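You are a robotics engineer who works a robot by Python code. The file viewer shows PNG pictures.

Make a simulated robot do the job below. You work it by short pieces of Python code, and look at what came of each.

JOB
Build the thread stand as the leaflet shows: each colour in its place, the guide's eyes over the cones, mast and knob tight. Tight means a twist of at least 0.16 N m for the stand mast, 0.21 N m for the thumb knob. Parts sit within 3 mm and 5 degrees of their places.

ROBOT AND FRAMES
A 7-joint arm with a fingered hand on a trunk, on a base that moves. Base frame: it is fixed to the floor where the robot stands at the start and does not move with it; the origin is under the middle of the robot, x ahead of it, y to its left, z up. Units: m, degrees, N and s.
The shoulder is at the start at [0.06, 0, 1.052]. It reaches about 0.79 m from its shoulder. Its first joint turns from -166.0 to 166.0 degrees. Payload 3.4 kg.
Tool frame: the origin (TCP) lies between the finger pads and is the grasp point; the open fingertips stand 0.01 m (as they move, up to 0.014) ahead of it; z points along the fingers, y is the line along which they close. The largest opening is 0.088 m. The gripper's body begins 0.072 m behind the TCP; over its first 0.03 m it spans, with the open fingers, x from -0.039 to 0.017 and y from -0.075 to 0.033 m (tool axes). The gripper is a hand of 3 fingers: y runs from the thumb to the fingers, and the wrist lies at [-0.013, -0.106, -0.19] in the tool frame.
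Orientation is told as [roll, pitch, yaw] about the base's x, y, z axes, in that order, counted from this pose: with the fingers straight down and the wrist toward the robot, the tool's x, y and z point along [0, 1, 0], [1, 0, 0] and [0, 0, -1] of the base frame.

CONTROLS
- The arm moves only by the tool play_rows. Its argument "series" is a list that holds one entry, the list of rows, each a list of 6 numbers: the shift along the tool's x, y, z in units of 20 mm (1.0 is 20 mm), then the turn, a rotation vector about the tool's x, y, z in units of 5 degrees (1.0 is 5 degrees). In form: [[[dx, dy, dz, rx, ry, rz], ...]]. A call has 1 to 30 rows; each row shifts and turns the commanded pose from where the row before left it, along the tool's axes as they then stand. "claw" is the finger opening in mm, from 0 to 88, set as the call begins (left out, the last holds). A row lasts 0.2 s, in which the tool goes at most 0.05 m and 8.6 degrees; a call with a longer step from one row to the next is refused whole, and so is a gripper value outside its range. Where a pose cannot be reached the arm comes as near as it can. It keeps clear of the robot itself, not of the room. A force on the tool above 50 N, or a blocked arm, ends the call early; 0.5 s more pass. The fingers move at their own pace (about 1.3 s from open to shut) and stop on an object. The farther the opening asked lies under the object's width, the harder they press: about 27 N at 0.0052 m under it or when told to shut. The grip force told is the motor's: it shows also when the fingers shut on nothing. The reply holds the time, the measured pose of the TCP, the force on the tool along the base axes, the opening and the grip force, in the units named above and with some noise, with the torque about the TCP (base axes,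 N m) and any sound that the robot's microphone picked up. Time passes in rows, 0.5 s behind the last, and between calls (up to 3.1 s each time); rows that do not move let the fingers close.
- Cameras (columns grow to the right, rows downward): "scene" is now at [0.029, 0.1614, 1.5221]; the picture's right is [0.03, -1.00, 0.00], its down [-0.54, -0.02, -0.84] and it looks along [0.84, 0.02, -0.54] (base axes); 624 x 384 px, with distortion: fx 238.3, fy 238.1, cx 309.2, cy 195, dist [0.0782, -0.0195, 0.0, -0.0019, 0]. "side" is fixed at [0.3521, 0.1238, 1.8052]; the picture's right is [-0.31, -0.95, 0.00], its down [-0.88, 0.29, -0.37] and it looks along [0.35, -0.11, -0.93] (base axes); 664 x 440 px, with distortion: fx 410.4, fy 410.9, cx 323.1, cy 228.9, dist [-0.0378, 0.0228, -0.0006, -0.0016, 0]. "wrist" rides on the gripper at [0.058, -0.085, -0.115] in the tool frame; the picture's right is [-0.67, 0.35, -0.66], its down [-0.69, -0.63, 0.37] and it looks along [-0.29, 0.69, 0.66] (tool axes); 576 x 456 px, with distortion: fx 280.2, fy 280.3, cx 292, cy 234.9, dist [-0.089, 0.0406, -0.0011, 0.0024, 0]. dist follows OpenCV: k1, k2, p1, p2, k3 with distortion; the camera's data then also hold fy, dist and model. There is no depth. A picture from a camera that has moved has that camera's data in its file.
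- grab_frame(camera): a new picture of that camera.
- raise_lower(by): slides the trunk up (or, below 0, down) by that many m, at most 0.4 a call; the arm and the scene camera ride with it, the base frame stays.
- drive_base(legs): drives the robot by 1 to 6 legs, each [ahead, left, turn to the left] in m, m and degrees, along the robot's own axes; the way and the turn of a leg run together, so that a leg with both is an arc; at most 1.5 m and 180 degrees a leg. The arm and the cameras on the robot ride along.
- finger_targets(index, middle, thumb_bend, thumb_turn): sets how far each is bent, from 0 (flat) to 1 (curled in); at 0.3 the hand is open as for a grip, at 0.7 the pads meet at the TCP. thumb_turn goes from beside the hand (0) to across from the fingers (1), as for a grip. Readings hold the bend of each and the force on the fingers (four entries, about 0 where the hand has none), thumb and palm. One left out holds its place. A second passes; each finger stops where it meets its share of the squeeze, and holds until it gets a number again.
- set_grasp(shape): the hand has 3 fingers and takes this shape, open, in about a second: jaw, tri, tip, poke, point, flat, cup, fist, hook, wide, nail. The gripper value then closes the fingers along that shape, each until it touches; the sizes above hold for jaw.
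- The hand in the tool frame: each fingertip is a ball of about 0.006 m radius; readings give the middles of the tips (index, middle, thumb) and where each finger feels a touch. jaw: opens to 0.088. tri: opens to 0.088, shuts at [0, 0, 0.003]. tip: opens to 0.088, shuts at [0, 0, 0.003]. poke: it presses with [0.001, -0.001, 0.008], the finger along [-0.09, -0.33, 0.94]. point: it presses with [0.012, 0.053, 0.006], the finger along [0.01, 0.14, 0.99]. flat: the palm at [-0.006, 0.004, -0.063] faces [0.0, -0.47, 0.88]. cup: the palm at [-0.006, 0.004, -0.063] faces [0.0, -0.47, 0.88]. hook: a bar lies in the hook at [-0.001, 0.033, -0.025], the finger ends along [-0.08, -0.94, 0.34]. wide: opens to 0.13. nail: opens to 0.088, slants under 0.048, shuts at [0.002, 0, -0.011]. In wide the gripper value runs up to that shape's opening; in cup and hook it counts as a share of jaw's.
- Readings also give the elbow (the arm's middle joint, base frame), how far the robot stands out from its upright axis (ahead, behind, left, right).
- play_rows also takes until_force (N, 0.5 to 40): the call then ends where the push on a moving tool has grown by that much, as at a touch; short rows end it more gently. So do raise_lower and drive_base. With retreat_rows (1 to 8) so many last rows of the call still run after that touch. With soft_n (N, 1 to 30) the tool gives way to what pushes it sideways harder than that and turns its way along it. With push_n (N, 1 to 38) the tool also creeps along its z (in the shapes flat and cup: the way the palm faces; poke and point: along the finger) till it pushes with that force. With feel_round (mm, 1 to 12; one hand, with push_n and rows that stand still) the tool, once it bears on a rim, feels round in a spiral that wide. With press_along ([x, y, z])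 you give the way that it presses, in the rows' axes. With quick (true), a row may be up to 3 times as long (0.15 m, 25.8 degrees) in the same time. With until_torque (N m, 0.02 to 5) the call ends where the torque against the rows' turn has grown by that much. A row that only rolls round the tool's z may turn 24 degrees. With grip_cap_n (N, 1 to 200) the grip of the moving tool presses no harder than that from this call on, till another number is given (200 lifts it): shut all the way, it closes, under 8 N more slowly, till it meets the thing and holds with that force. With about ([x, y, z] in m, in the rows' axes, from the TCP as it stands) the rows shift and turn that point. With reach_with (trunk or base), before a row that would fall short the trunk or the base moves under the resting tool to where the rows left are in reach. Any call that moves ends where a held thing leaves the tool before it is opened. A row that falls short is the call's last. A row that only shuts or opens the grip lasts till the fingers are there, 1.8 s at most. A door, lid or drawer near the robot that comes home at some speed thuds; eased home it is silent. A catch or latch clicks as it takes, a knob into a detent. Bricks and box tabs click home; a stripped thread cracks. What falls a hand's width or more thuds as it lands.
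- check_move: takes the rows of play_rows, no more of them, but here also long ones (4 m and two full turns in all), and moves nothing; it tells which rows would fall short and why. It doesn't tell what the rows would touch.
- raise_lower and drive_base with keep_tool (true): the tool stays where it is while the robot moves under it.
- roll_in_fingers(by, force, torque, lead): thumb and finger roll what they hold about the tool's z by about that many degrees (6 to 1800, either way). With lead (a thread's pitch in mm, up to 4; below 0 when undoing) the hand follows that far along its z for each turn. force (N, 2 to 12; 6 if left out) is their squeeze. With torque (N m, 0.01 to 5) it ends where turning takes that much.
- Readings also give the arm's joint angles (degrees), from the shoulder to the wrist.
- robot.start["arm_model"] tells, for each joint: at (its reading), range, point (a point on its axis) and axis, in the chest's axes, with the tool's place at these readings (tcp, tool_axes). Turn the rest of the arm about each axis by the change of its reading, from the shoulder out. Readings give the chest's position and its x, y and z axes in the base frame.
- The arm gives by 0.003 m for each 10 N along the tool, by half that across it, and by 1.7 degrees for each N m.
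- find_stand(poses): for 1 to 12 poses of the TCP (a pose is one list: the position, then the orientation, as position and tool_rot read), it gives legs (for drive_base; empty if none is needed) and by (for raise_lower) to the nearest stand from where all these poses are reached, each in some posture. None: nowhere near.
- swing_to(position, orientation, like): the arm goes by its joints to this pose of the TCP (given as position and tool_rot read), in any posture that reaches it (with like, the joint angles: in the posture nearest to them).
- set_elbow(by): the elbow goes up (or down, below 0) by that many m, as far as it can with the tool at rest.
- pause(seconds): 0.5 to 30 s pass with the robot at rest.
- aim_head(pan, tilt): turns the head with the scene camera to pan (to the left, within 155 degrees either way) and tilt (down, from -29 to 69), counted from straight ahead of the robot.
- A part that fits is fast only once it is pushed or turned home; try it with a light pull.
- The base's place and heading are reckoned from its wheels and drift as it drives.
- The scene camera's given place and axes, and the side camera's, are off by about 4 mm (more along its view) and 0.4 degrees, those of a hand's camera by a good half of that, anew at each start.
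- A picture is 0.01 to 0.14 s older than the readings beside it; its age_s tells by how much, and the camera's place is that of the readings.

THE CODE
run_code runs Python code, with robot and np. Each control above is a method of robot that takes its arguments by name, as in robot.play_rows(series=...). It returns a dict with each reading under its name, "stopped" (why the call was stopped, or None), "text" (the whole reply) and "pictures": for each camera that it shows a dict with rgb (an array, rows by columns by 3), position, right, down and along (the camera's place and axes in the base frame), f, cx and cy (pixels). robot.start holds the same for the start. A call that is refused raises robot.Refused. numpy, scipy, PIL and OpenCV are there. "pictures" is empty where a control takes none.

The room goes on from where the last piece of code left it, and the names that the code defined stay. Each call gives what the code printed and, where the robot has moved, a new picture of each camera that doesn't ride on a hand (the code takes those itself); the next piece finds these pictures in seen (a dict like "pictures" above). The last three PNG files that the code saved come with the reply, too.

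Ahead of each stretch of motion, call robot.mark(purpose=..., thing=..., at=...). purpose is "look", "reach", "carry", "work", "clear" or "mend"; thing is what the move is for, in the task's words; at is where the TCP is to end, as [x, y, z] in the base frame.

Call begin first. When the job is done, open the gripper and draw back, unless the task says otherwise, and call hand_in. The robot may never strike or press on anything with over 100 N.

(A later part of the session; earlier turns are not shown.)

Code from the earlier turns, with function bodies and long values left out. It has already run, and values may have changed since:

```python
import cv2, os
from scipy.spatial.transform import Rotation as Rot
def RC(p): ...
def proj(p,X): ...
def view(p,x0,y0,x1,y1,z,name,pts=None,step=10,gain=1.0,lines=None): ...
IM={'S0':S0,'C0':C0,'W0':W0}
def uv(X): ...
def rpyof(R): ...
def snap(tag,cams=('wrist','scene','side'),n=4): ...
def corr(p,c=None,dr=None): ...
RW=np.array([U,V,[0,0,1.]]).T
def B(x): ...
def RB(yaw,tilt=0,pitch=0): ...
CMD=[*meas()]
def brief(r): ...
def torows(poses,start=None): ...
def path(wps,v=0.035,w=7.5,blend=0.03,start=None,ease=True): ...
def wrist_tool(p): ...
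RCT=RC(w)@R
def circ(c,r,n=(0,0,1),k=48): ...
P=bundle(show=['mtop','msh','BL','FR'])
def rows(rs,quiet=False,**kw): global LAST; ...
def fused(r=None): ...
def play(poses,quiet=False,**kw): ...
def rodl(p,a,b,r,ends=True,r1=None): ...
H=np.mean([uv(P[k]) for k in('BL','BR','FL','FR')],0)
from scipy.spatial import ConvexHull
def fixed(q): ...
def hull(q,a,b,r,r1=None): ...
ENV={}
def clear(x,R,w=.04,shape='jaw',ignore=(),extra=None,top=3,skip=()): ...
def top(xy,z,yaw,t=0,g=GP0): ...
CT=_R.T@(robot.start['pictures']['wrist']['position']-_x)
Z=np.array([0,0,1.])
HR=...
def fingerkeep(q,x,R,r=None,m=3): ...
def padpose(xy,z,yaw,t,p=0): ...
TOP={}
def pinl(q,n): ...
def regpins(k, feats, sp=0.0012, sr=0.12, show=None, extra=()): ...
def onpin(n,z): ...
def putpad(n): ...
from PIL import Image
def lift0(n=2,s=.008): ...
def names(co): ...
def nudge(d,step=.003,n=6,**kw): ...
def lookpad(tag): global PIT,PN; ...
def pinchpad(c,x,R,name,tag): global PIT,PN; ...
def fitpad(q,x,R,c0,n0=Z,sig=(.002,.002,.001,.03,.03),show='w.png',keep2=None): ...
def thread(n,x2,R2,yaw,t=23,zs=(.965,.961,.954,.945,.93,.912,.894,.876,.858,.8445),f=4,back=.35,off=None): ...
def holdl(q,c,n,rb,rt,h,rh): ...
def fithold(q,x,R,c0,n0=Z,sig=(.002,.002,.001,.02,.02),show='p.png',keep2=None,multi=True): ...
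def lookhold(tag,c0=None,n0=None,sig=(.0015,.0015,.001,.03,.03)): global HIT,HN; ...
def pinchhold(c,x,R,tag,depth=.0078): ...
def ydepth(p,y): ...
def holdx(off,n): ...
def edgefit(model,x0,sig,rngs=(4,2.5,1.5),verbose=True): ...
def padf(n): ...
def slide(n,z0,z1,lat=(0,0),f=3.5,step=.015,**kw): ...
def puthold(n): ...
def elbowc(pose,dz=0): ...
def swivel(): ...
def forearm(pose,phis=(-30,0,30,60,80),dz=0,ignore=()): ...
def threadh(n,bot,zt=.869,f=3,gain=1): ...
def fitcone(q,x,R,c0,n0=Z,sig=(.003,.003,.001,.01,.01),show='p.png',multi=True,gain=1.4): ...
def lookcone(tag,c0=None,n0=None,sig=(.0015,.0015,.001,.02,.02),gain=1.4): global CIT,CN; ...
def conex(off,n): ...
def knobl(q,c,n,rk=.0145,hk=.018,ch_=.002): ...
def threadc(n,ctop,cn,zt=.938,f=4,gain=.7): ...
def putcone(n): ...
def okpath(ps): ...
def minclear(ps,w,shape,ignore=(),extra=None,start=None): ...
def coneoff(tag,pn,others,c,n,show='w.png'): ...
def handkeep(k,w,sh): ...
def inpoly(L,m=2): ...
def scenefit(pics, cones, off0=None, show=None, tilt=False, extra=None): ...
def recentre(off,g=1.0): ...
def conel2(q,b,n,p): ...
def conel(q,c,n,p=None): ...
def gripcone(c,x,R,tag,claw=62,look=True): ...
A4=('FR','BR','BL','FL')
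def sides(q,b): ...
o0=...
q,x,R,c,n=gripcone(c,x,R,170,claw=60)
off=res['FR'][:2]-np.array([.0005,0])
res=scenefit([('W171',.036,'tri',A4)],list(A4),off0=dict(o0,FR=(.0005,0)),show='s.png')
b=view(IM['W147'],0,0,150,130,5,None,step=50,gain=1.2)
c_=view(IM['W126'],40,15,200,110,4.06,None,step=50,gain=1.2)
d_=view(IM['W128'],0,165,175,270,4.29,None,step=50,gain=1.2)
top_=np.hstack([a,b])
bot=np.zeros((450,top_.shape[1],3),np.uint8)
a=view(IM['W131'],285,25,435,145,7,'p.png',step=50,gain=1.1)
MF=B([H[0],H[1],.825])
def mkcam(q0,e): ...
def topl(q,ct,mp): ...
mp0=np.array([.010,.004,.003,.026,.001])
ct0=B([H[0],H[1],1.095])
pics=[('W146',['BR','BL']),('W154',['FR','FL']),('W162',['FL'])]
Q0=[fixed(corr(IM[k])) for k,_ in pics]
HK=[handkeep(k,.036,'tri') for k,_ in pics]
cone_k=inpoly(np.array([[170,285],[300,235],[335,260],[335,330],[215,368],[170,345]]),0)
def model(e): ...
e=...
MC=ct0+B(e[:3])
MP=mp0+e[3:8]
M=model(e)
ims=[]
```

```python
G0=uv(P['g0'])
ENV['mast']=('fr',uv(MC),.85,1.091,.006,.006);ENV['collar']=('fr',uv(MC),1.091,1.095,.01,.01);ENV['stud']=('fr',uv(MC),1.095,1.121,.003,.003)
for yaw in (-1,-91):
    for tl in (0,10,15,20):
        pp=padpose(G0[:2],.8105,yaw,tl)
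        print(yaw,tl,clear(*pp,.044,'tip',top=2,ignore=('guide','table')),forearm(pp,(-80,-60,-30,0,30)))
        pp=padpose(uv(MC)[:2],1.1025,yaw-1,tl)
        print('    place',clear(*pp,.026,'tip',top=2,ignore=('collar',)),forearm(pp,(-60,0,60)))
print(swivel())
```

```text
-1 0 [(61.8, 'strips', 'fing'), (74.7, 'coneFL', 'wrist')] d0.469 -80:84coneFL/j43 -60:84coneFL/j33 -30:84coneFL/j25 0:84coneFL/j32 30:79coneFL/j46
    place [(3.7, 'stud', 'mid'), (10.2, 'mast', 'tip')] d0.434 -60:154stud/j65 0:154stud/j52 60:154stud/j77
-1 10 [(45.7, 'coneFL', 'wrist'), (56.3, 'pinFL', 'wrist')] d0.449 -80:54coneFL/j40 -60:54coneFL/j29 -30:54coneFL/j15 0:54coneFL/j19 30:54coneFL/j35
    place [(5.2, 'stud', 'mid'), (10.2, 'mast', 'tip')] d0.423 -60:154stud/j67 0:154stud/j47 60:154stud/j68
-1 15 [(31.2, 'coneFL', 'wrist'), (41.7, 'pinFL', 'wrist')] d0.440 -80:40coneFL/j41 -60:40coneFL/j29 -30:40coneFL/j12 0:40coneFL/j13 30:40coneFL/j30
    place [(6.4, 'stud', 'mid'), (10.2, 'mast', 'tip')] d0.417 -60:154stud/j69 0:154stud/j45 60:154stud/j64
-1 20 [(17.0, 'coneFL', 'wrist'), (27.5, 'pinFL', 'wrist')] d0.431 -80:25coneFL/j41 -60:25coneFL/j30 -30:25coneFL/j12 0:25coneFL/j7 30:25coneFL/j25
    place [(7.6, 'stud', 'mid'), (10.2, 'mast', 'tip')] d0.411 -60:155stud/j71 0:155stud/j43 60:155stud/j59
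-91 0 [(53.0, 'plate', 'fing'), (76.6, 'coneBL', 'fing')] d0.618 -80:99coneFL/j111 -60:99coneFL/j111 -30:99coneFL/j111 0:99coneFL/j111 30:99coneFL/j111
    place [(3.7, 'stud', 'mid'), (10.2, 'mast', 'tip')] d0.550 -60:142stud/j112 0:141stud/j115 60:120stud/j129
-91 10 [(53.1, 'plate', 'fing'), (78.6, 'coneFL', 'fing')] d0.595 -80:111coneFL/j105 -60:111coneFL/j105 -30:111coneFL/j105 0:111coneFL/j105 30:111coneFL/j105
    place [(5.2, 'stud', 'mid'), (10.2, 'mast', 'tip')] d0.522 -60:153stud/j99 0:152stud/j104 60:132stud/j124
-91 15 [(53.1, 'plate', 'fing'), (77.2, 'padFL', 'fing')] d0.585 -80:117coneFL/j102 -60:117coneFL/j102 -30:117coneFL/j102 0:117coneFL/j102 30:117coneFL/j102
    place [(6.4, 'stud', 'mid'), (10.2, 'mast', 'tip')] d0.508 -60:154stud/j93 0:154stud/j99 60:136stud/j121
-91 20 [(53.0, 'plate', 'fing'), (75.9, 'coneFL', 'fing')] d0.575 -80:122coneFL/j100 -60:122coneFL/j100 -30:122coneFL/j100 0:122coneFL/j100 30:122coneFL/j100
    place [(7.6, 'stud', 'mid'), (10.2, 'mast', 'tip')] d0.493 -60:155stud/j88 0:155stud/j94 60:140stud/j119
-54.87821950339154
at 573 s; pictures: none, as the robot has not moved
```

```python
xa,Ra=CMD
TG=5
hov=padpose(G0[:2],.838,-1,TG)
wps=[(xa+B([0,0,.035]),Ra),(xa+B([-.018,.008,.066]),RB(-54)),top((.605,-.10),.995,-42,1),top((.63,-.01),.99,-26,2),top((.70,.07),.955,-6,4),padpose(G0[:2],.89,-1,TG),hov]
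ps=path(wps,v=.042,w=8,blend=.025)
mc=minclear(ps,.06,'jaw',ignore=('guide',));ok=okpath(ps+[padpose(G0[:2],.8105,-1,TG)])
for p_ in ps[-6:]: print(uv(p_[0]),forearm(p_,(-80,-55,-30,0)))
if mc>6 and ok:
    robot.mark(purpose='reach',thing='thread guide',at=[float(v) for v in padpose(G0[:2],.8105,-1,TG)[0]])
    r=rows([[0]*6]+torows(ps),claw=60)
    LAST=robot.set_grasp(shape='tip');CMD[:]=fused(LAST);brief(LAST);print(LAST['fingertips'],swivel())
    snap(172,n=6)
    q=fixed(corr(IM['W172']));x,R=wrist_tool(IM['W172'])
    view(q,0,0,576,456,2,'w.png',step=20,gain=1.2,lines=[proj(q,circ(P[k],.014 if k=='g0' else .0065)) for k in ('g0','gB','gR','gF','gL')]);
```

```text
clearance [(7.4, 'coneFR', 'tip', 0), (20.1, 'pinFR', 'tip', 2), (26.7, 'table', 'tip', 12), (28.5, 'pinFL', 'tip', 5), (34.0, 'coneFL', 'tip', 6)]
14 every row is in reach
[0.6665 0.0324 0.972 ] d0.426 -80:167collar/j60 -55:167collar/j48 -30:167collar/j43 0:167collar/j50
[0.6902 0.0596 0.9587] d0.447 -80:158collar/j57 -55:158collar/j46 -30:158collar/j40 0:158collar/j45
[0.7047 0.0736 0.9312] d0.456 -80:147collar/j54 -55:147collar/j42 -30:147collar/j35 0:147collar/j39
[0.7108 0.077  0.8928] d0.455 -80:123coneFL/j50 -55:123coneFL/j37 -30:123coneFL/j29 0:123coneFL/j33
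[0.7122 0.0777 0.8537] d0.456 -80:93coneFL/j45 -55:93coneFL/j32 -30:93coneFL/j24 0:93coneFL/j29
[0.7122 0.0777 0.84  ] d0.456 -80:84coneFL/j44 -55:84coneFL/j31 -30:84coneFL/j23 0:84coneFL/j28
t 577.3 uv [0.7089 0.0781 0.8393] rot [ 5.  -0.4 -1.1] F [0.6 0.1 0.4] T [ 0.042 -0.03  -0.02 ] w 0.0594 gf 0.1 ff [0.0, 0.1, 0.0, 0.0, 0.0, 0.1] q [-74.3, 56.7, -48.9, 89.7, 40.0, 19.6, 20.5] stopped: None
   | joints allow a turn about the tool's z of: [70.0, -120.0]
    cam [0.7086 0.0781 0.8399] [ 4.97 -0.33 -0.99]    fk [0.7111 0.0791 0.841 ] [ 5.07 -0.26 -1.14]    fused [0.7095 0.0785 0.84  ] [ 5.01 -0.33 -1.08]
t 578.2 uv [0.7089 0.0777 0.8392] rot [ 5.  -0.4 -1.1] F [-0.2  0.4  0.6] T [ 0.022  0.001 -0.04 ] w 0.0879 gf 0.1 ff [0.0, 0.0, 0.0, 0.0, 0.1, 0.0] q [-74.3, 56.7, -48.9, 89.8, 40.0, 19.5, 20.4] stopped: None
[[0.0002, 0.0493, 0.0019], [-0.0076, -0.0033, -0.0352], [0.0003, -0.0493, 0.0007]] -39.55519989260029
at 578 s; pictures: scene, side, w.png
```

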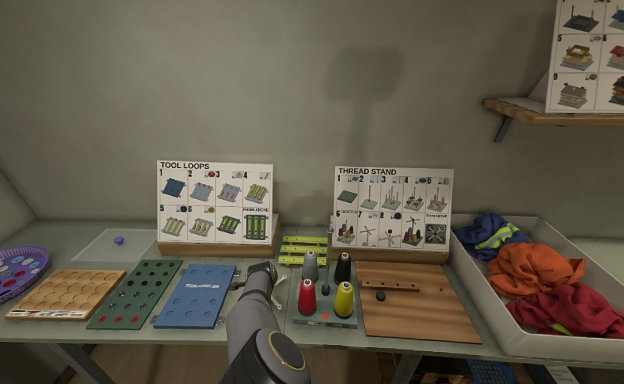

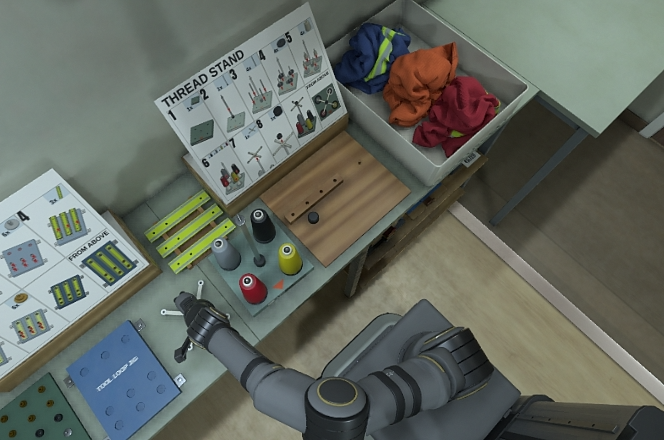

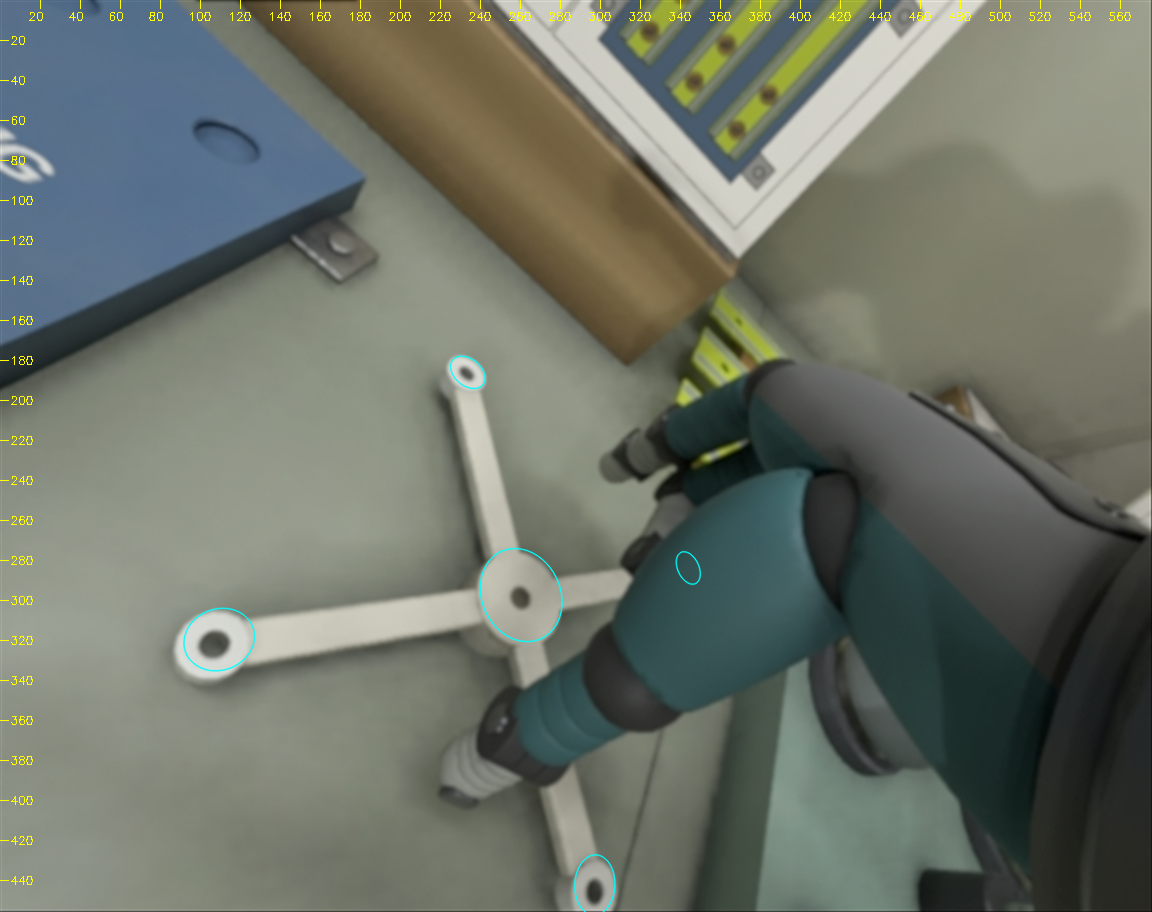

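```python
GE=np.array([[0,0,0],[.055,.055,0],[-.055,.055,0],[-.055,-.055,0],[.055,-.055,0]])  # hub, L(back-left), F(front-left), R(front-right), B(back-right)
def gl(q,c,Rg,gp):
    rh,hh,rho,re,reo,ez,aw=gp;n=Rg[:,2];L=[('hub',proj(q,circ(c,rh,n))),('hole',proj(q,circ(c,rho,n))),('body',hull(q,c-n*hh,c,rh))]
    for i in range(1,5):
        ce=c+Rg@(GE[i]+[0,0,ez]);L+=[('e%d'%i,proj(q,circ(ce,reo,n))),('o%d'%i,proj(q,circ(ce,re,n)))]
    return L
def fitguide(q,x,R,c0,Rg0,gp=None,free=False,sig=(.002,.002,.001,.01,.01,.02),rngs=(5,3,1.5),show='p.png',w=None,keep2=None):
    gp0=np.array(GPAR if gp is None else gp);kp=fingerkeep(q,x,R);poly=inpoly(np.array([[372,176],[400,176],[470,196],[576,262],[576,456],[515,456],[420,318],[330,300]]),2)
    kk=lambda u:kp(u) and poly(u) and (keep2 is None or keep2(u))
    def un(e): return c0+e[:3],Rot.from_rotvec(e[3:6]).as_matrix()@Rg0,gp0+(e[6:] if free else 0)
    def model(e):
        c,Rg,gp_=un(e);M=[];L=gl(q,c,Rg,gp_);hk=inpoly(L[0][1],1.5)
        for nm,l_ in L:
            if nm=='body': M.append((q,l_,lambda u:kk(u) and hk(u),.25))
            else: M.append((q,l_,kk,1 if nm[0]=='e' or nm=='hole' else .4))
        return M
    s=np.r_[sig,[.001,.002,.0005,.001,.0005,.0007,.001]] if free else np.array(sig)
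    e,E=edgefit(model,np.zeros(len(s)),s,rngs=rngs,verbose=False);c,Rg,gp_=un(e)
    rw=RW.T@Rg;print('hub top',uv(c),'tilt',np.degrees(rw[:2,2]).round(2),'turn',np.degrees(np.arctan2(rw[1,0],rw[0,0])).round(2),'in tool',(R.T@(c-x)).round(4),[len(a) for a in E],(gp_*1e3).round(2) if free else '')
    if show: view(q,70,150,370,456,3.3,show,step=20,gain=1.,lines=[m[1] for m in model(e)])
    return c,Rg,gp_
Rg0=RW@Rot.from_euler('z',-.9,degrees=True).as_matrix()
c,Rg,GPAR=fitguide(q,x,R,P['g0']+B([-.001,0,0]),Rg0,gp=[.0135,.013,.0032,.0072,.0028,0,.005],free=True,sig=(.002,.002,.0007,.003,.003,.01))
```

```text
hub top [0.7107 0.0781 0.8159] tilt [ 0.01 -0.02] turn -0.91 in tool [-0.0017  0.0019  0.0238] [110, 32, 40, 22, 55, 45, 112, 34, 57, 0, 0] [14.04 15.    3.23  6.88  2.74 -0.15  5.  ]
at 578 s; pictures: p.png
```

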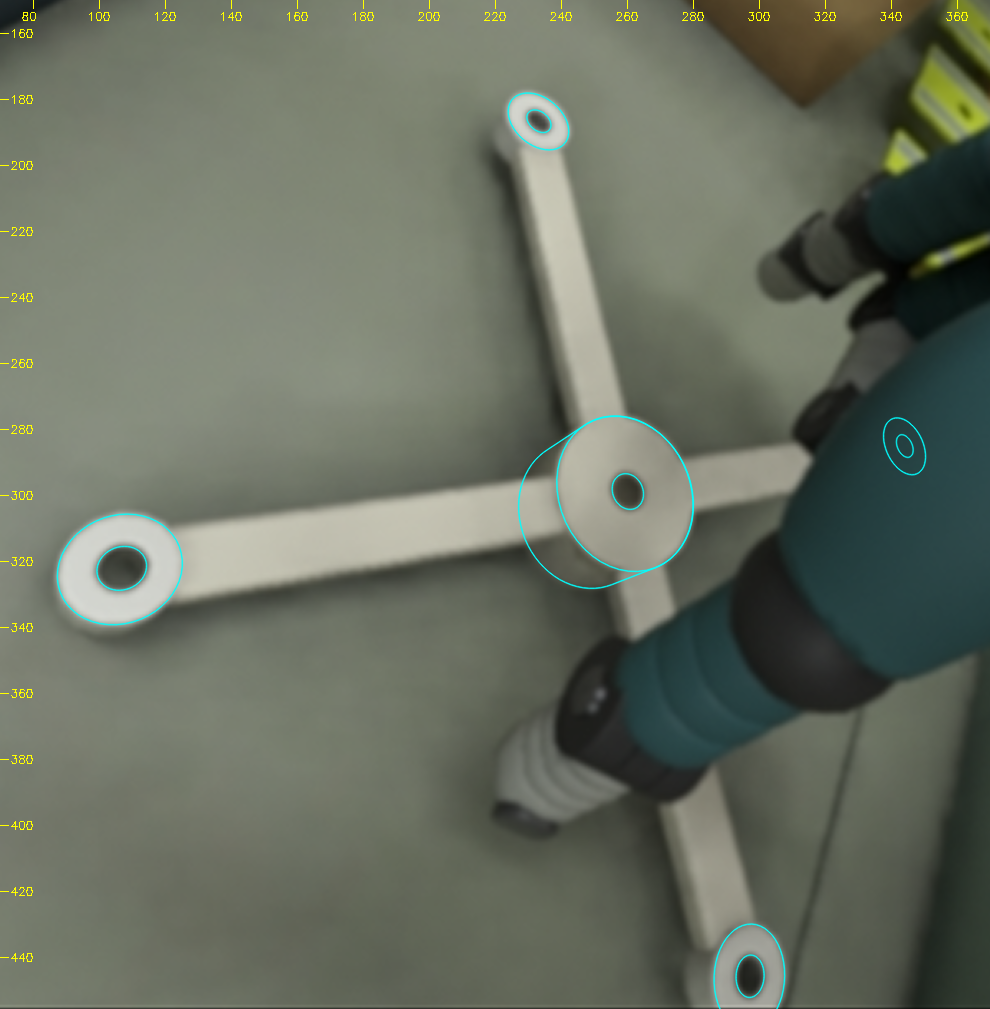

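```python
GPAR[1]=.0138
d=c-(x+R@np.array([.0003,-.0008,.003]));d[2]=0;print('corr',uv(d))
xa,Ra=CMD
r=play([(xa+d*.5-Z*.004,Ra),(xa+d*.85-Z*.010,Ra),(xa+d*.85-Z*.017,Ra)],claw=44,quiet=True)
print(r['gripper_width'],r['stopped'])
xa,Ra=CMD;h_=xa[2]-.809
r=play([(xa-Z*h_*k/4,Ra) for k in (1,2,3,4)],until_force=2)
snap(173,('wrist',))
q=fixed(corr(IM['W173']));x,R=wrist_tool(IM['W173'])
c,Rg,_=fitguide(q,x,R,c,Rg,sig=(.002,.002,.002,.003,.003,.01))
```

```text
corr [ 0.0028 -0.0002  0.    ]
0.0469 None
t 581.1 uv [0.7124 0.0758 0.8104] rot [ 5.  -0.4 -1.1] F [ 0.1  0.6 -0.9] T [0.012 0.027 0.   ] w 0.0443 gf 0.0 ff [0.0, 0.0, 0.0, 0.0, 0.1, 0.0] q [-71.5, 59.7, -45.3, 88.7, 41.1, 16.2, 19.8] stopped: stopped in row 4: the force on the tool changed by as much as was asked; the commanded pose now lies on the row's line, as far along as the tool got
   | joints allow a turn about the tool's z of: [70.0, -120.0]
   | stopped in row 4: the force on the tool changed by as much as was asked; the commanded pose now lies on the row's line, as far along as the tool got
    cam [0.7123 0.0756 0.8106] [ 4.99 -0.29 -1.01]    fk [0.7133 0.0763 0.8108] [ 4.96 -0.17 -1.07]    fused [0.7127 0.0759 0.8106] [ 4.98 -0.29 -1.06]
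    aim [0.712  0.0762 0.809 ]
hub top [0.7116 0.0785 0.8159] tilt [ 0.04 -0.04] turn -0.92 in tool [ 0.0033 -0.0007 -0.005 ] [96, 36, 27, 24, 60, 55, 139, 12, 41, 0, 0]
at 581 s; pictures: scene, side, p.png
```

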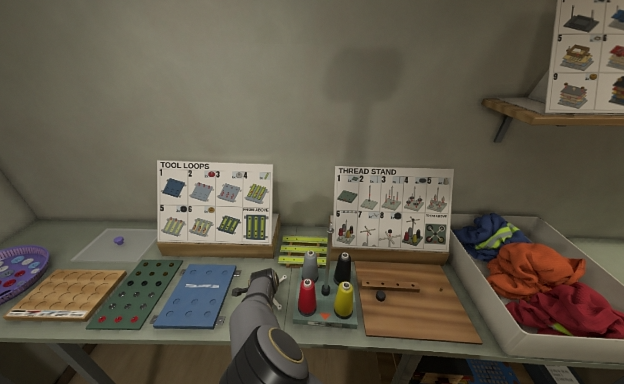

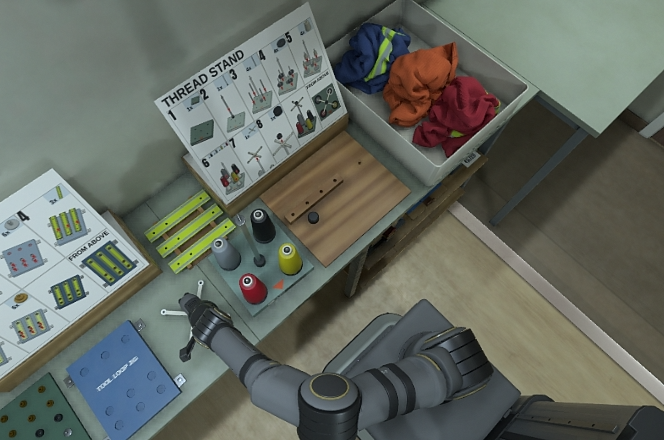

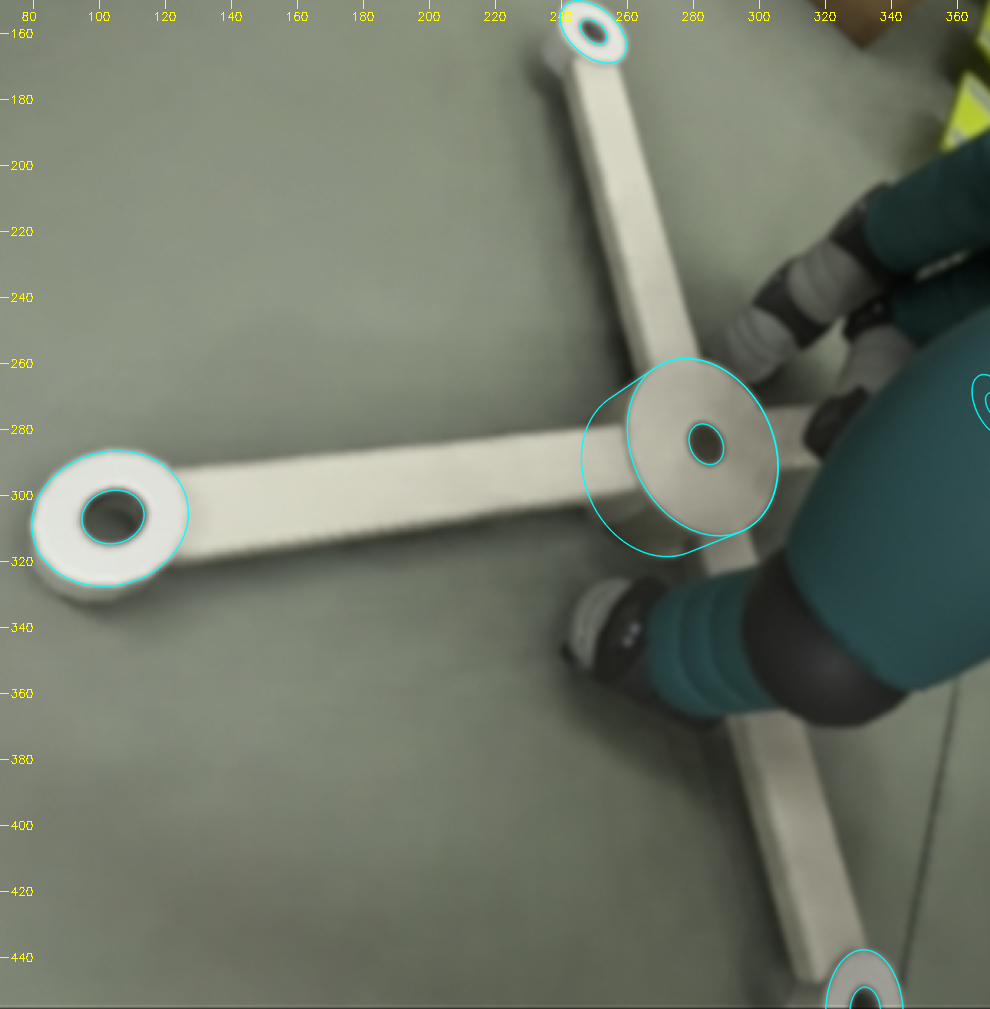

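```python
xa,Ra=CMD
r=play([(xa+B([0,.0019,.0012]),Ra)],quiet=True)
r=rows([[0]*6]*3,claw=0,grip_cap_n=7);print(r['fingertips'])
snap(174,('wrist',),n=6)
q=fixed(corr(IM['W174']));x,R=wrist_tool(IM['W174'])
c,Rg,_=fitguide(q,x,R,c,Rg,sig=(.002,.002,.002,.01,.01,.02))
GIT=R.T@(c-x);GR=R.T@Rg
```

```text
t 583.5 uv [0.7134 0.0774 0.8113] rot [ 5.  -0.4 -1.1] F [ 0.3 -1.   0.3] T [-0.044 -0.024 -0.01 ] w 0.0228 gf 3.2 ff [3.2, 0.0, 0.0, 0.0, 3.3, 0.1] q [-71.6, 60.0, -45.6, 88.2, 41.0, 16.6, 20.2] stopped: None
   | mean force: [0.0, -0.2, 0.03]
   | touch: [[0.0018, 0.013, 0.0046], -, [0.0017, -0.0154, 0.0031]]
   | joints allow a turn about the tool's z of: [70.0, -120.0]
    cam [0.7132 0.0788 0.8113] [ 4.86 -0.29 -1.11]    fk [0.7144 0.0775 0.8115] [ 4.93 -0.21 -1.12]    fused [0.7137 0.0779 0.8114] [ 4.93 -0.3  -1.11]
[[0.0, 0.0172, 0.0028], [-0.0086, -0.0032, -0.0456], [0.0, -0.019, 0.003]]
hub top [0.7119 0.0807 0.8161] tilt [ 0.24 -0.16] turn -0.32 in tool [ 0.0023 -0.0012 -0.0046] [39, 29, 14, 24, 61, 56, 140, 10, 39, 0, 0]
at 584 s; pictures: scene, side, p.png
```

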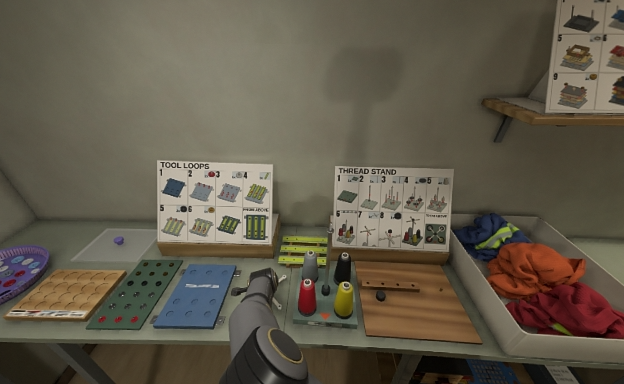

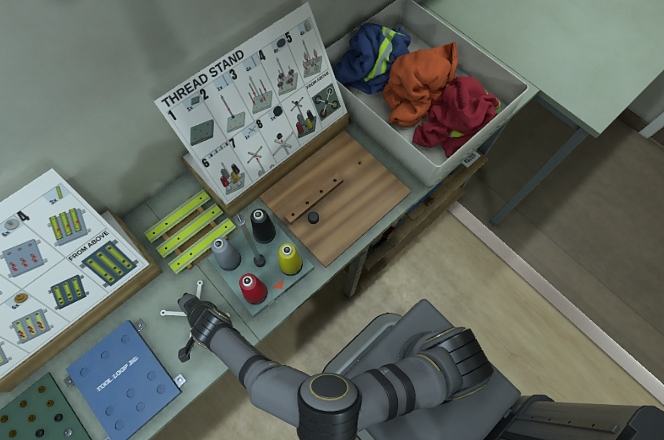

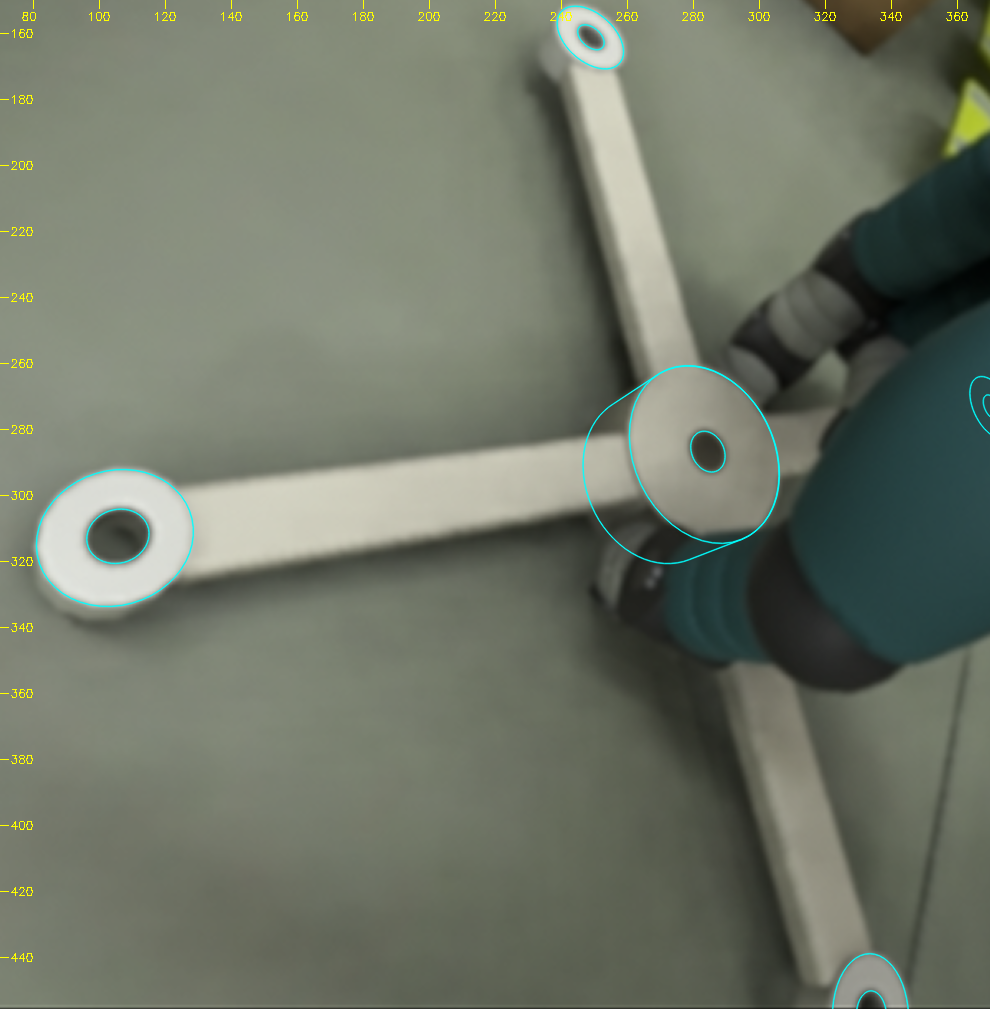

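```python
GPAR[1]=.0152
RGT=RW@Rot.from_euler('z',-2.17,degrees=True).as_matrix()
def gpose(xyz,Rt=None):
    Rt=RGT if Rt is None else Rt;R_=Rt@GR.T;return (B(xyz)-R_@GIT,R_)
def guidex():
    n=GR[:,2];return [(GIT-n*.004,GIT+GR@GE[i]-n*.004,.0075,'guide') for i in range(1,5)]+[(GIT-n*.008+GR@np.array([.008*np.cos(a),.008*np.sin(a),0]),GIT-n*.008+GR@np.array([.008*np.cos(a+1.05),.008*np.sin(a+1.05),0]),.0072,'guide') for a in np.arange(6)*1.05]
ENV.pop('guide',None)
m=uv(MC);l=lift0(2,.008)
wps=[gpose([.711,.078,1.06]),gpose([.709,.03,1.158]),gpose([m[0],m[1]+.02,1.158]),gpose([m[0],m[1]+.003,1.153]),gpose([m[0],m[1],1.1425])]
ps=l+path(wps,start=l[-1],v=.036,blend=.025)
mc=minclear(ps,.026,'tip',extra=guidex(),ignore=('table',));ok=okpath(ps+[gpose([m[0],m[1],1.108])]);print(rpyof(RW.T@ps[-1][1]))
if mc>4 and ok:
    robot.mark(purpose='carry',thing='thread guide onto the mast stud',at=[float(v) for v in gpose([m[0],m[1],1.110])[0]])
    r=play(ps)
    snap(175,n=6)
    q=fixed(corr(IM['W175']));x,R=wrist_tool(IM['W175'])
    c,Rg,_=fitguide(q,x,R,x+R@GIT,R@GR,sig=(.002,.002,.002,.03,.03,.03))
    GIT=R.T@(c-x);GR=R.T@Rg
    view(q,0,100,400,456,3,'w.png',step=20,gain=1.2,lines=topl(q,MC,MP));
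```

```text
clearance [(6.9, 'stud', 'guide', 16), (32.3, 'collar', 'guide', 16), (35.4, 'strips', 'guide', 0), (36.3, 'mast', 'guide', 16), (39.0, 'plate', 'guide', 0)]
18 every row is in reach
[ 4.71   -0.5315 -2.9534]
t 587.5 uv [ 0.7055 -0.1221  1.1378] rot [ 4.7 -0.5 -2.7] F [ 0.4  0.8 -0.3] T [-0.013 -0.005 -0.02 ] w 0.0228 gf 3.3 ff [2.9, 0.0, 0.0, 0.0, 2.8, 0.0] q [-89.8, 13.4, -85.6, 91.8, 13.2, 49.6, 8.1] stopped: None
   | touch: [[0.002, 0.013, 0.0033], -, [0.0025, -0.0148, 0.0037]]
   | joints allow a turn about the tool's z of: [90.0, -110.0]
    cam [ 0.7067 -0.1223  1.1373] [ 4.72 -0.38 -2.49]    fk [ 0.7063 -0.1225  1.1385] [ 4.74 -0.36 -2.58]    fused [ 0.7062 -0.1223  1.1379] [ 4.72 -0.41 -2.59]
    aim [ 0.7053 -0.1221  1.1377]
hub top [ 0.7055 -0.1198  1.1422] tilt [0.99 0.37] turn -1.56 in tool [ 0.0029 -0.0013 -0.0047] [42, 28, 25, 24, 60, 56, 140, 11, 39, 0, 0]
at 587 s; pictures: scene, side, p.png, w.png
```

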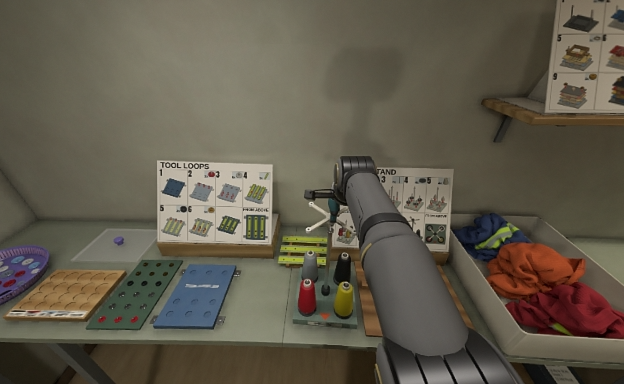

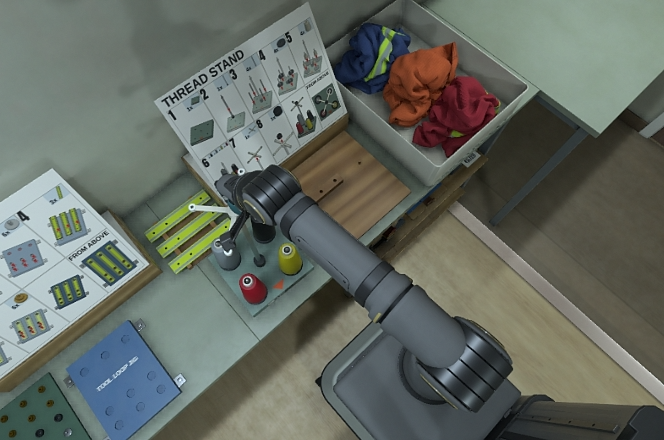

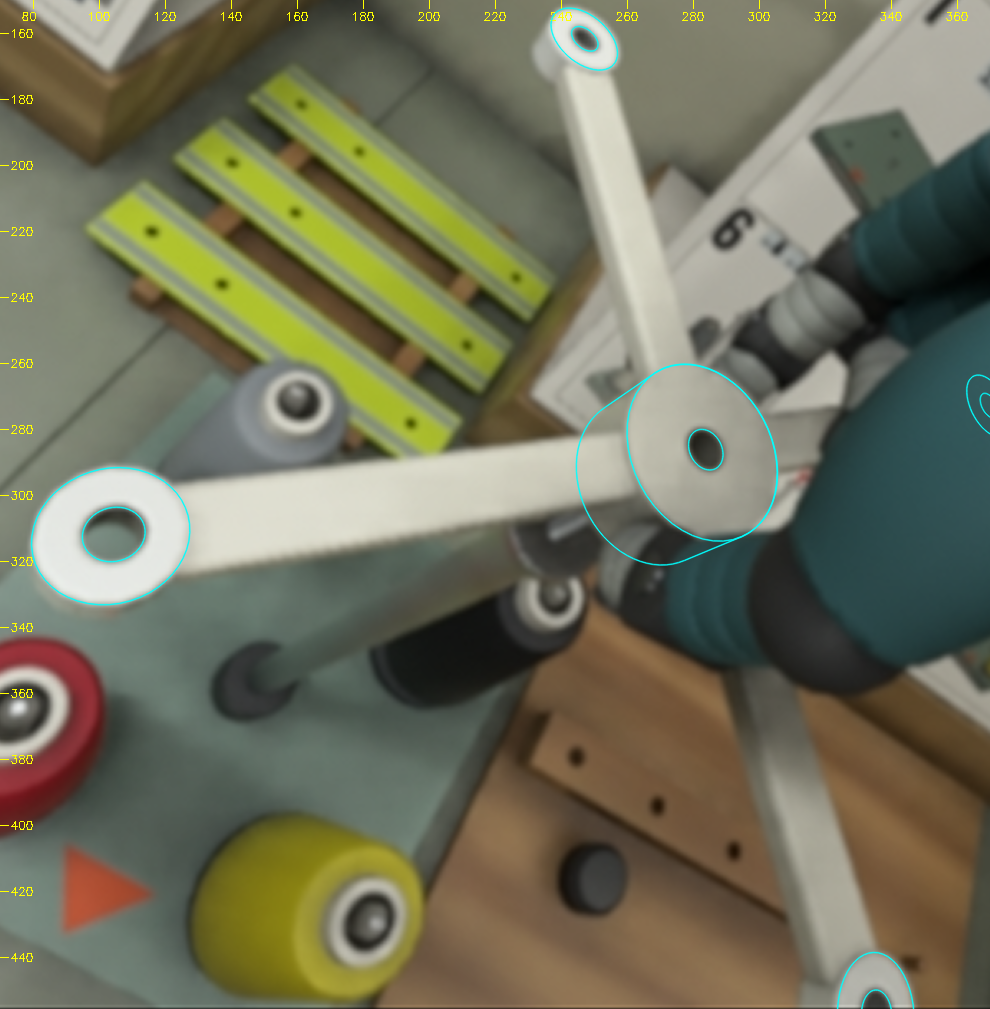

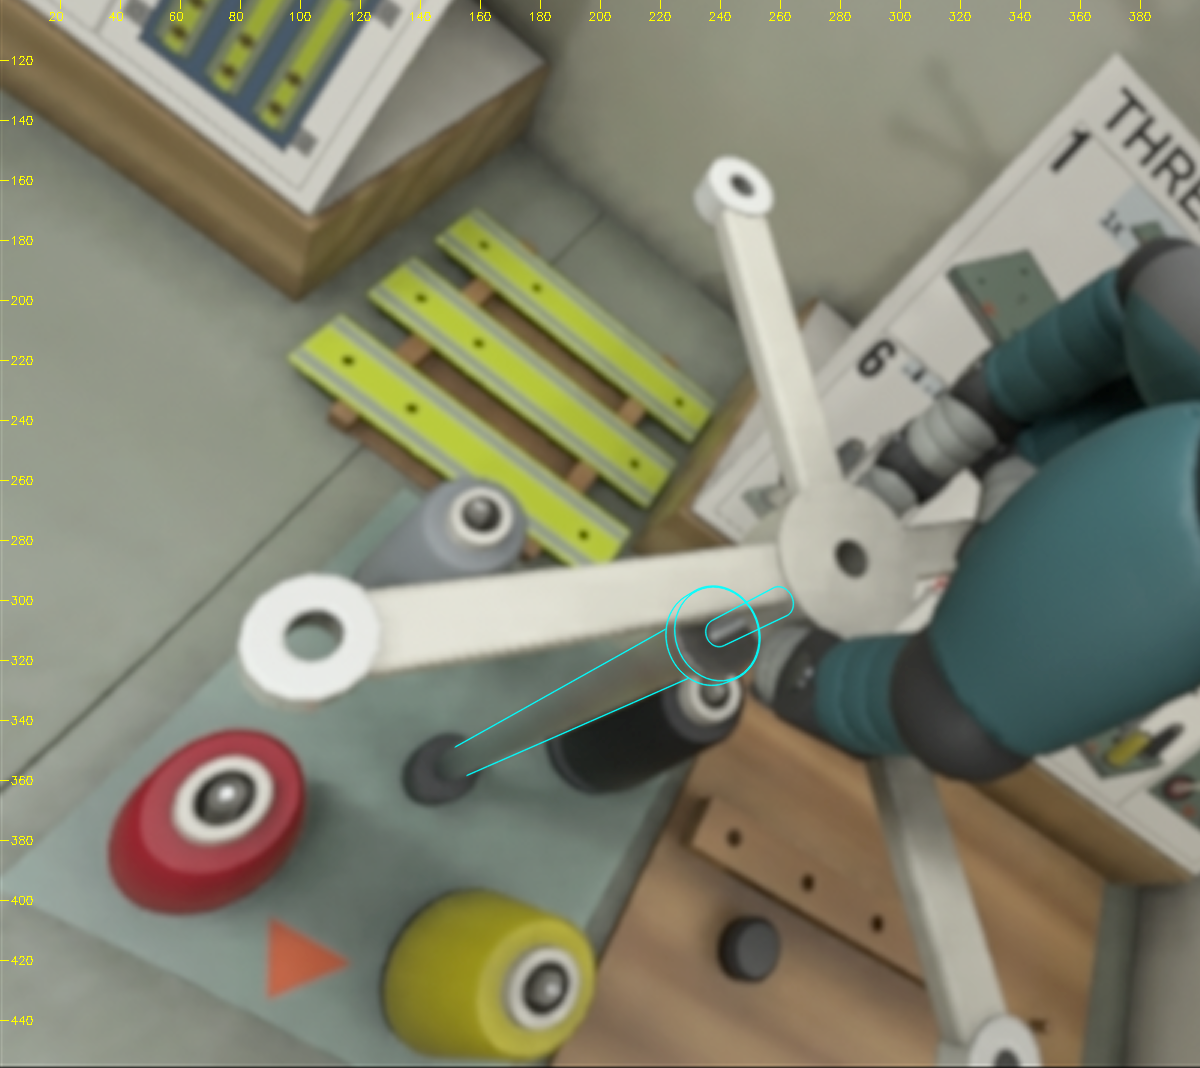

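```python
import inspect
print(GE,GPAR,GIT,GR,RGT,MC,MP,MF)
view(IM['W175'],0,0,576,456,2,'w.png',step=40)
```

```text
[[ 0.     0.     0.   ]
 [ 0.055  0.055  0.   ]
 [-0.055  0.055  0.   ]
 [-0.055 -0.055  0.   ]
 [ 0.055 -0.055  0.   ]] [ 0.014   0.0152  0.0032  0.0069  0.0027 -0.0001  0.005 ] [ 0.0029 -0.0013 -0.0047] [[ 0.0141  0.9959  0.0894]
 [ 0.9996 -0.0163  0.0236]
 [ 0.0249  0.0891 -0.9957]] [[ 0.9269 -0.3753  0.    ]
 [ 0.3753  0.9269  0.    ]
 [ 0.      0.      1.    ]] [0.6914 0.1792 1.0948] [0.0099 0.0038 0.0028 0.0261 0.0013] [0.6914 0.1794 0.825 ]
at 587 s; pictures: w.png
```

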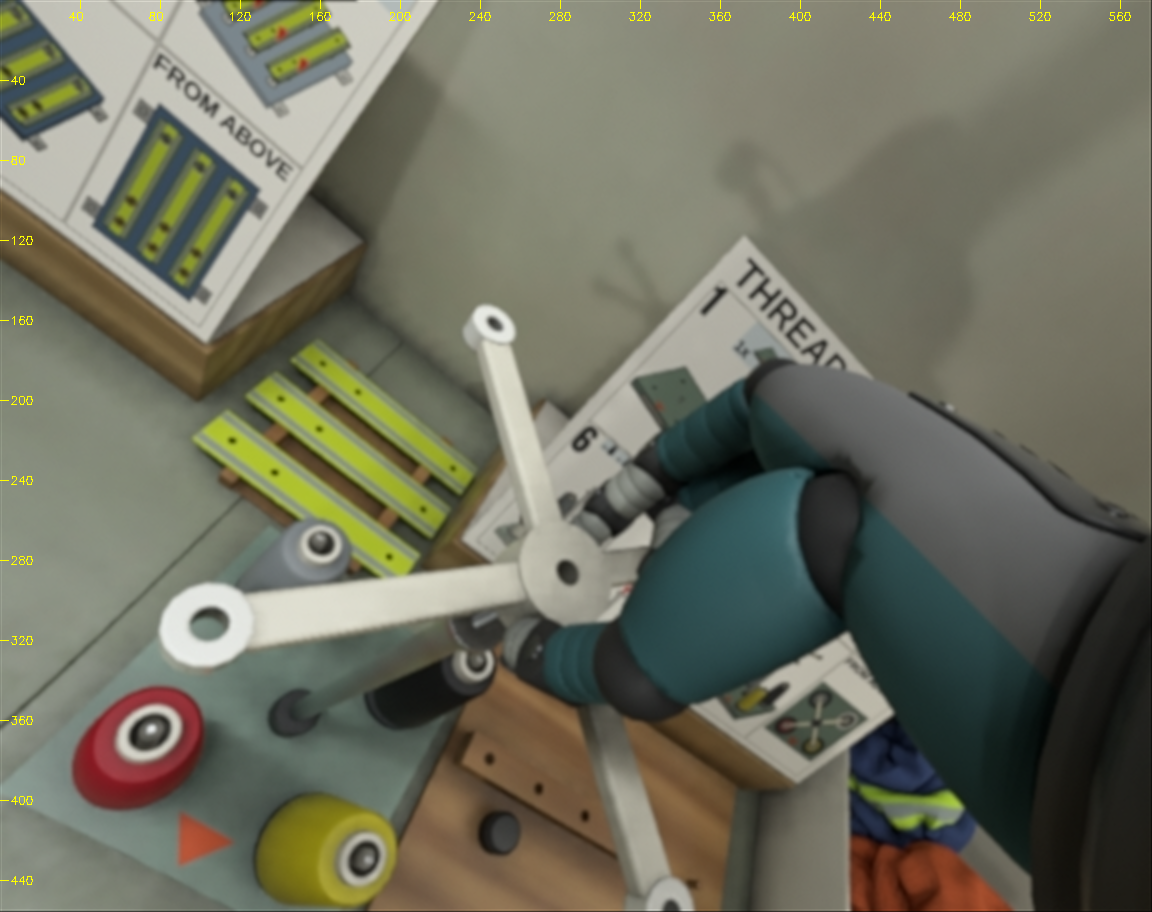

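```python
snap(176,('wrist',),n=6)
p=IM['W176'];q0=fixed(corr(p));x,R=wrist_tool(p)
c0=x+R@GIT;Rg0=R@GR
c,Rg,gp=fitguide(q0,x,R,c0,Rg0,show=None)
view(q0,200,270,300,350,10,'w.png',step=10,gain=1.3,lines=topl(q0,MC,MP)[:3])
view(q0,200,270,300,350,10,'p.png',step=10,gain=1.3)
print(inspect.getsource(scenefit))
```

```text
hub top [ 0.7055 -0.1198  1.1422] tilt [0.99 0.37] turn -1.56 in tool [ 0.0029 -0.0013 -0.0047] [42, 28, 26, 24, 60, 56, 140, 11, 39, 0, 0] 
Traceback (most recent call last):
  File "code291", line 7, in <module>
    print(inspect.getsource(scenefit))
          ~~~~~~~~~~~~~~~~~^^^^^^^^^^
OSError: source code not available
at 587 s; pictures: w.png, p.png
```

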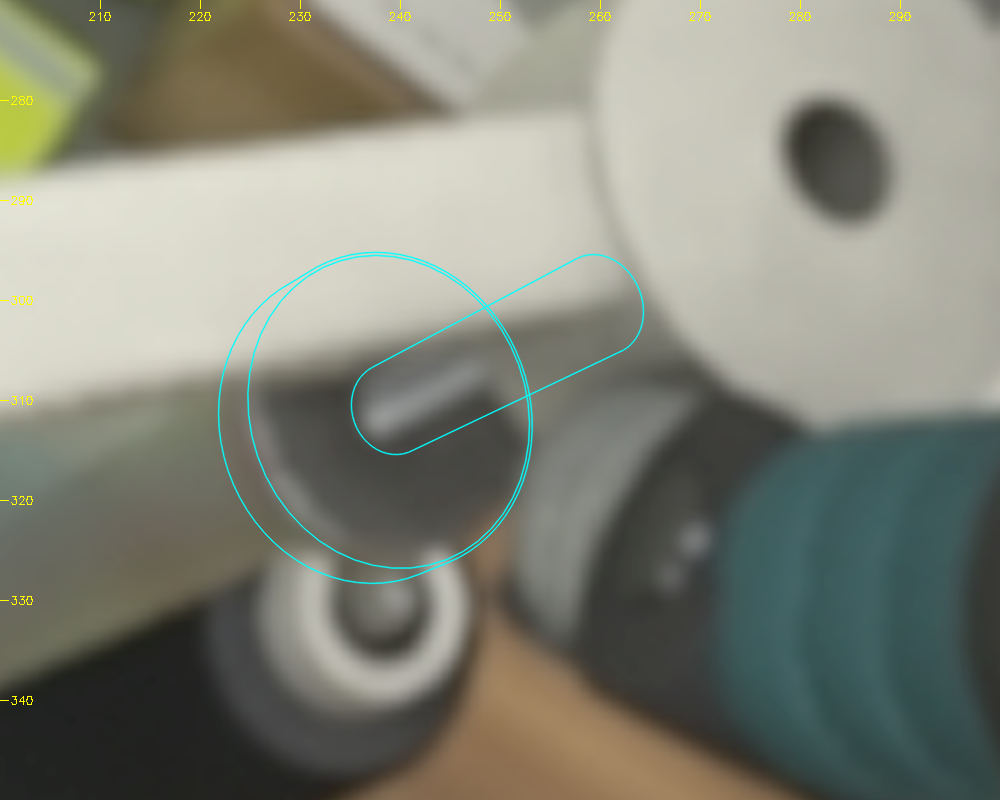

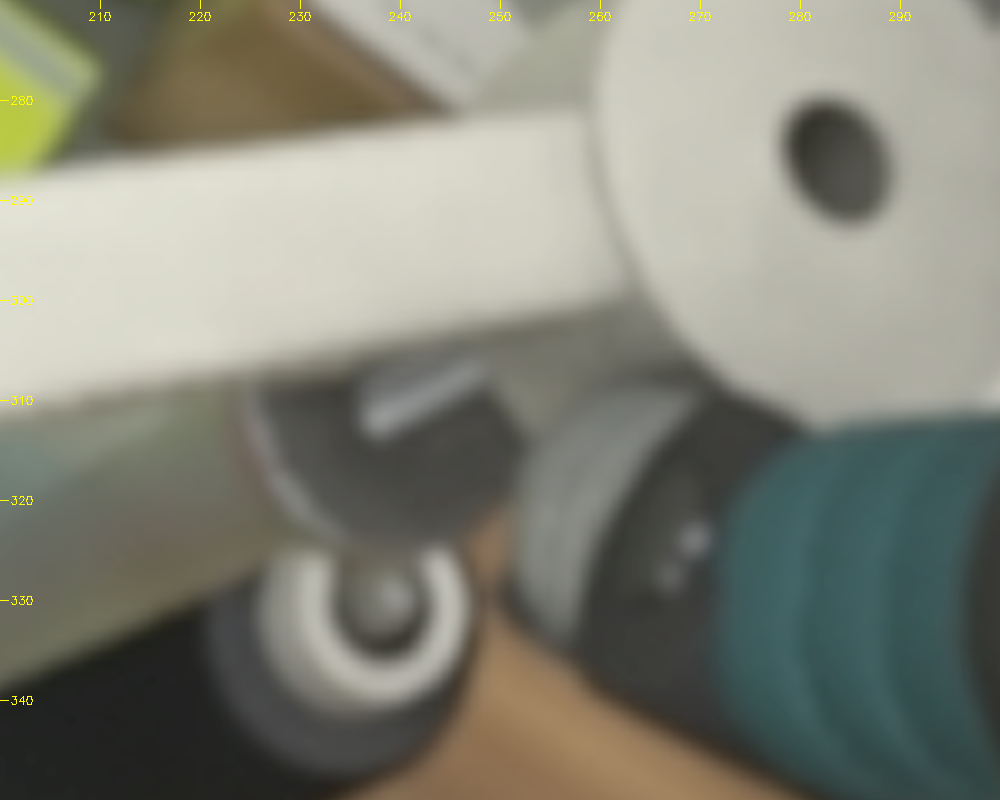

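```python
print(CT,RCT,{k:uv(v) for k,v in TOP.items()})
view(q0,20,250,300,456,4,'w.png',step=20,gain=1.2,lines=topl(q0,MC,MP)+[proj(q0,circ(TOP[n],.004)) for n in TOP]+[proj(q0,circ(MF+Z*.008,.0135))])
```

```text
[ 0.0584 -0.0856 -0.1144] [[-0.6711  0.3472 -0.655 ]
 [-0.684  -0.6307  0.3665]
 [-0.2858  0.694   0.6608]] {'BL': array([ 0.7594, -0.069 ,  0.9525]), 'FL': array([ 0.6509, -0.0623,  0.9525]), 'BR': array([ 0.7579, -0.1761,  0.9525]), 'FR': array([ 0.6496, -0.1734,  0.9525])}
at 587 s; pictures: w.png
```

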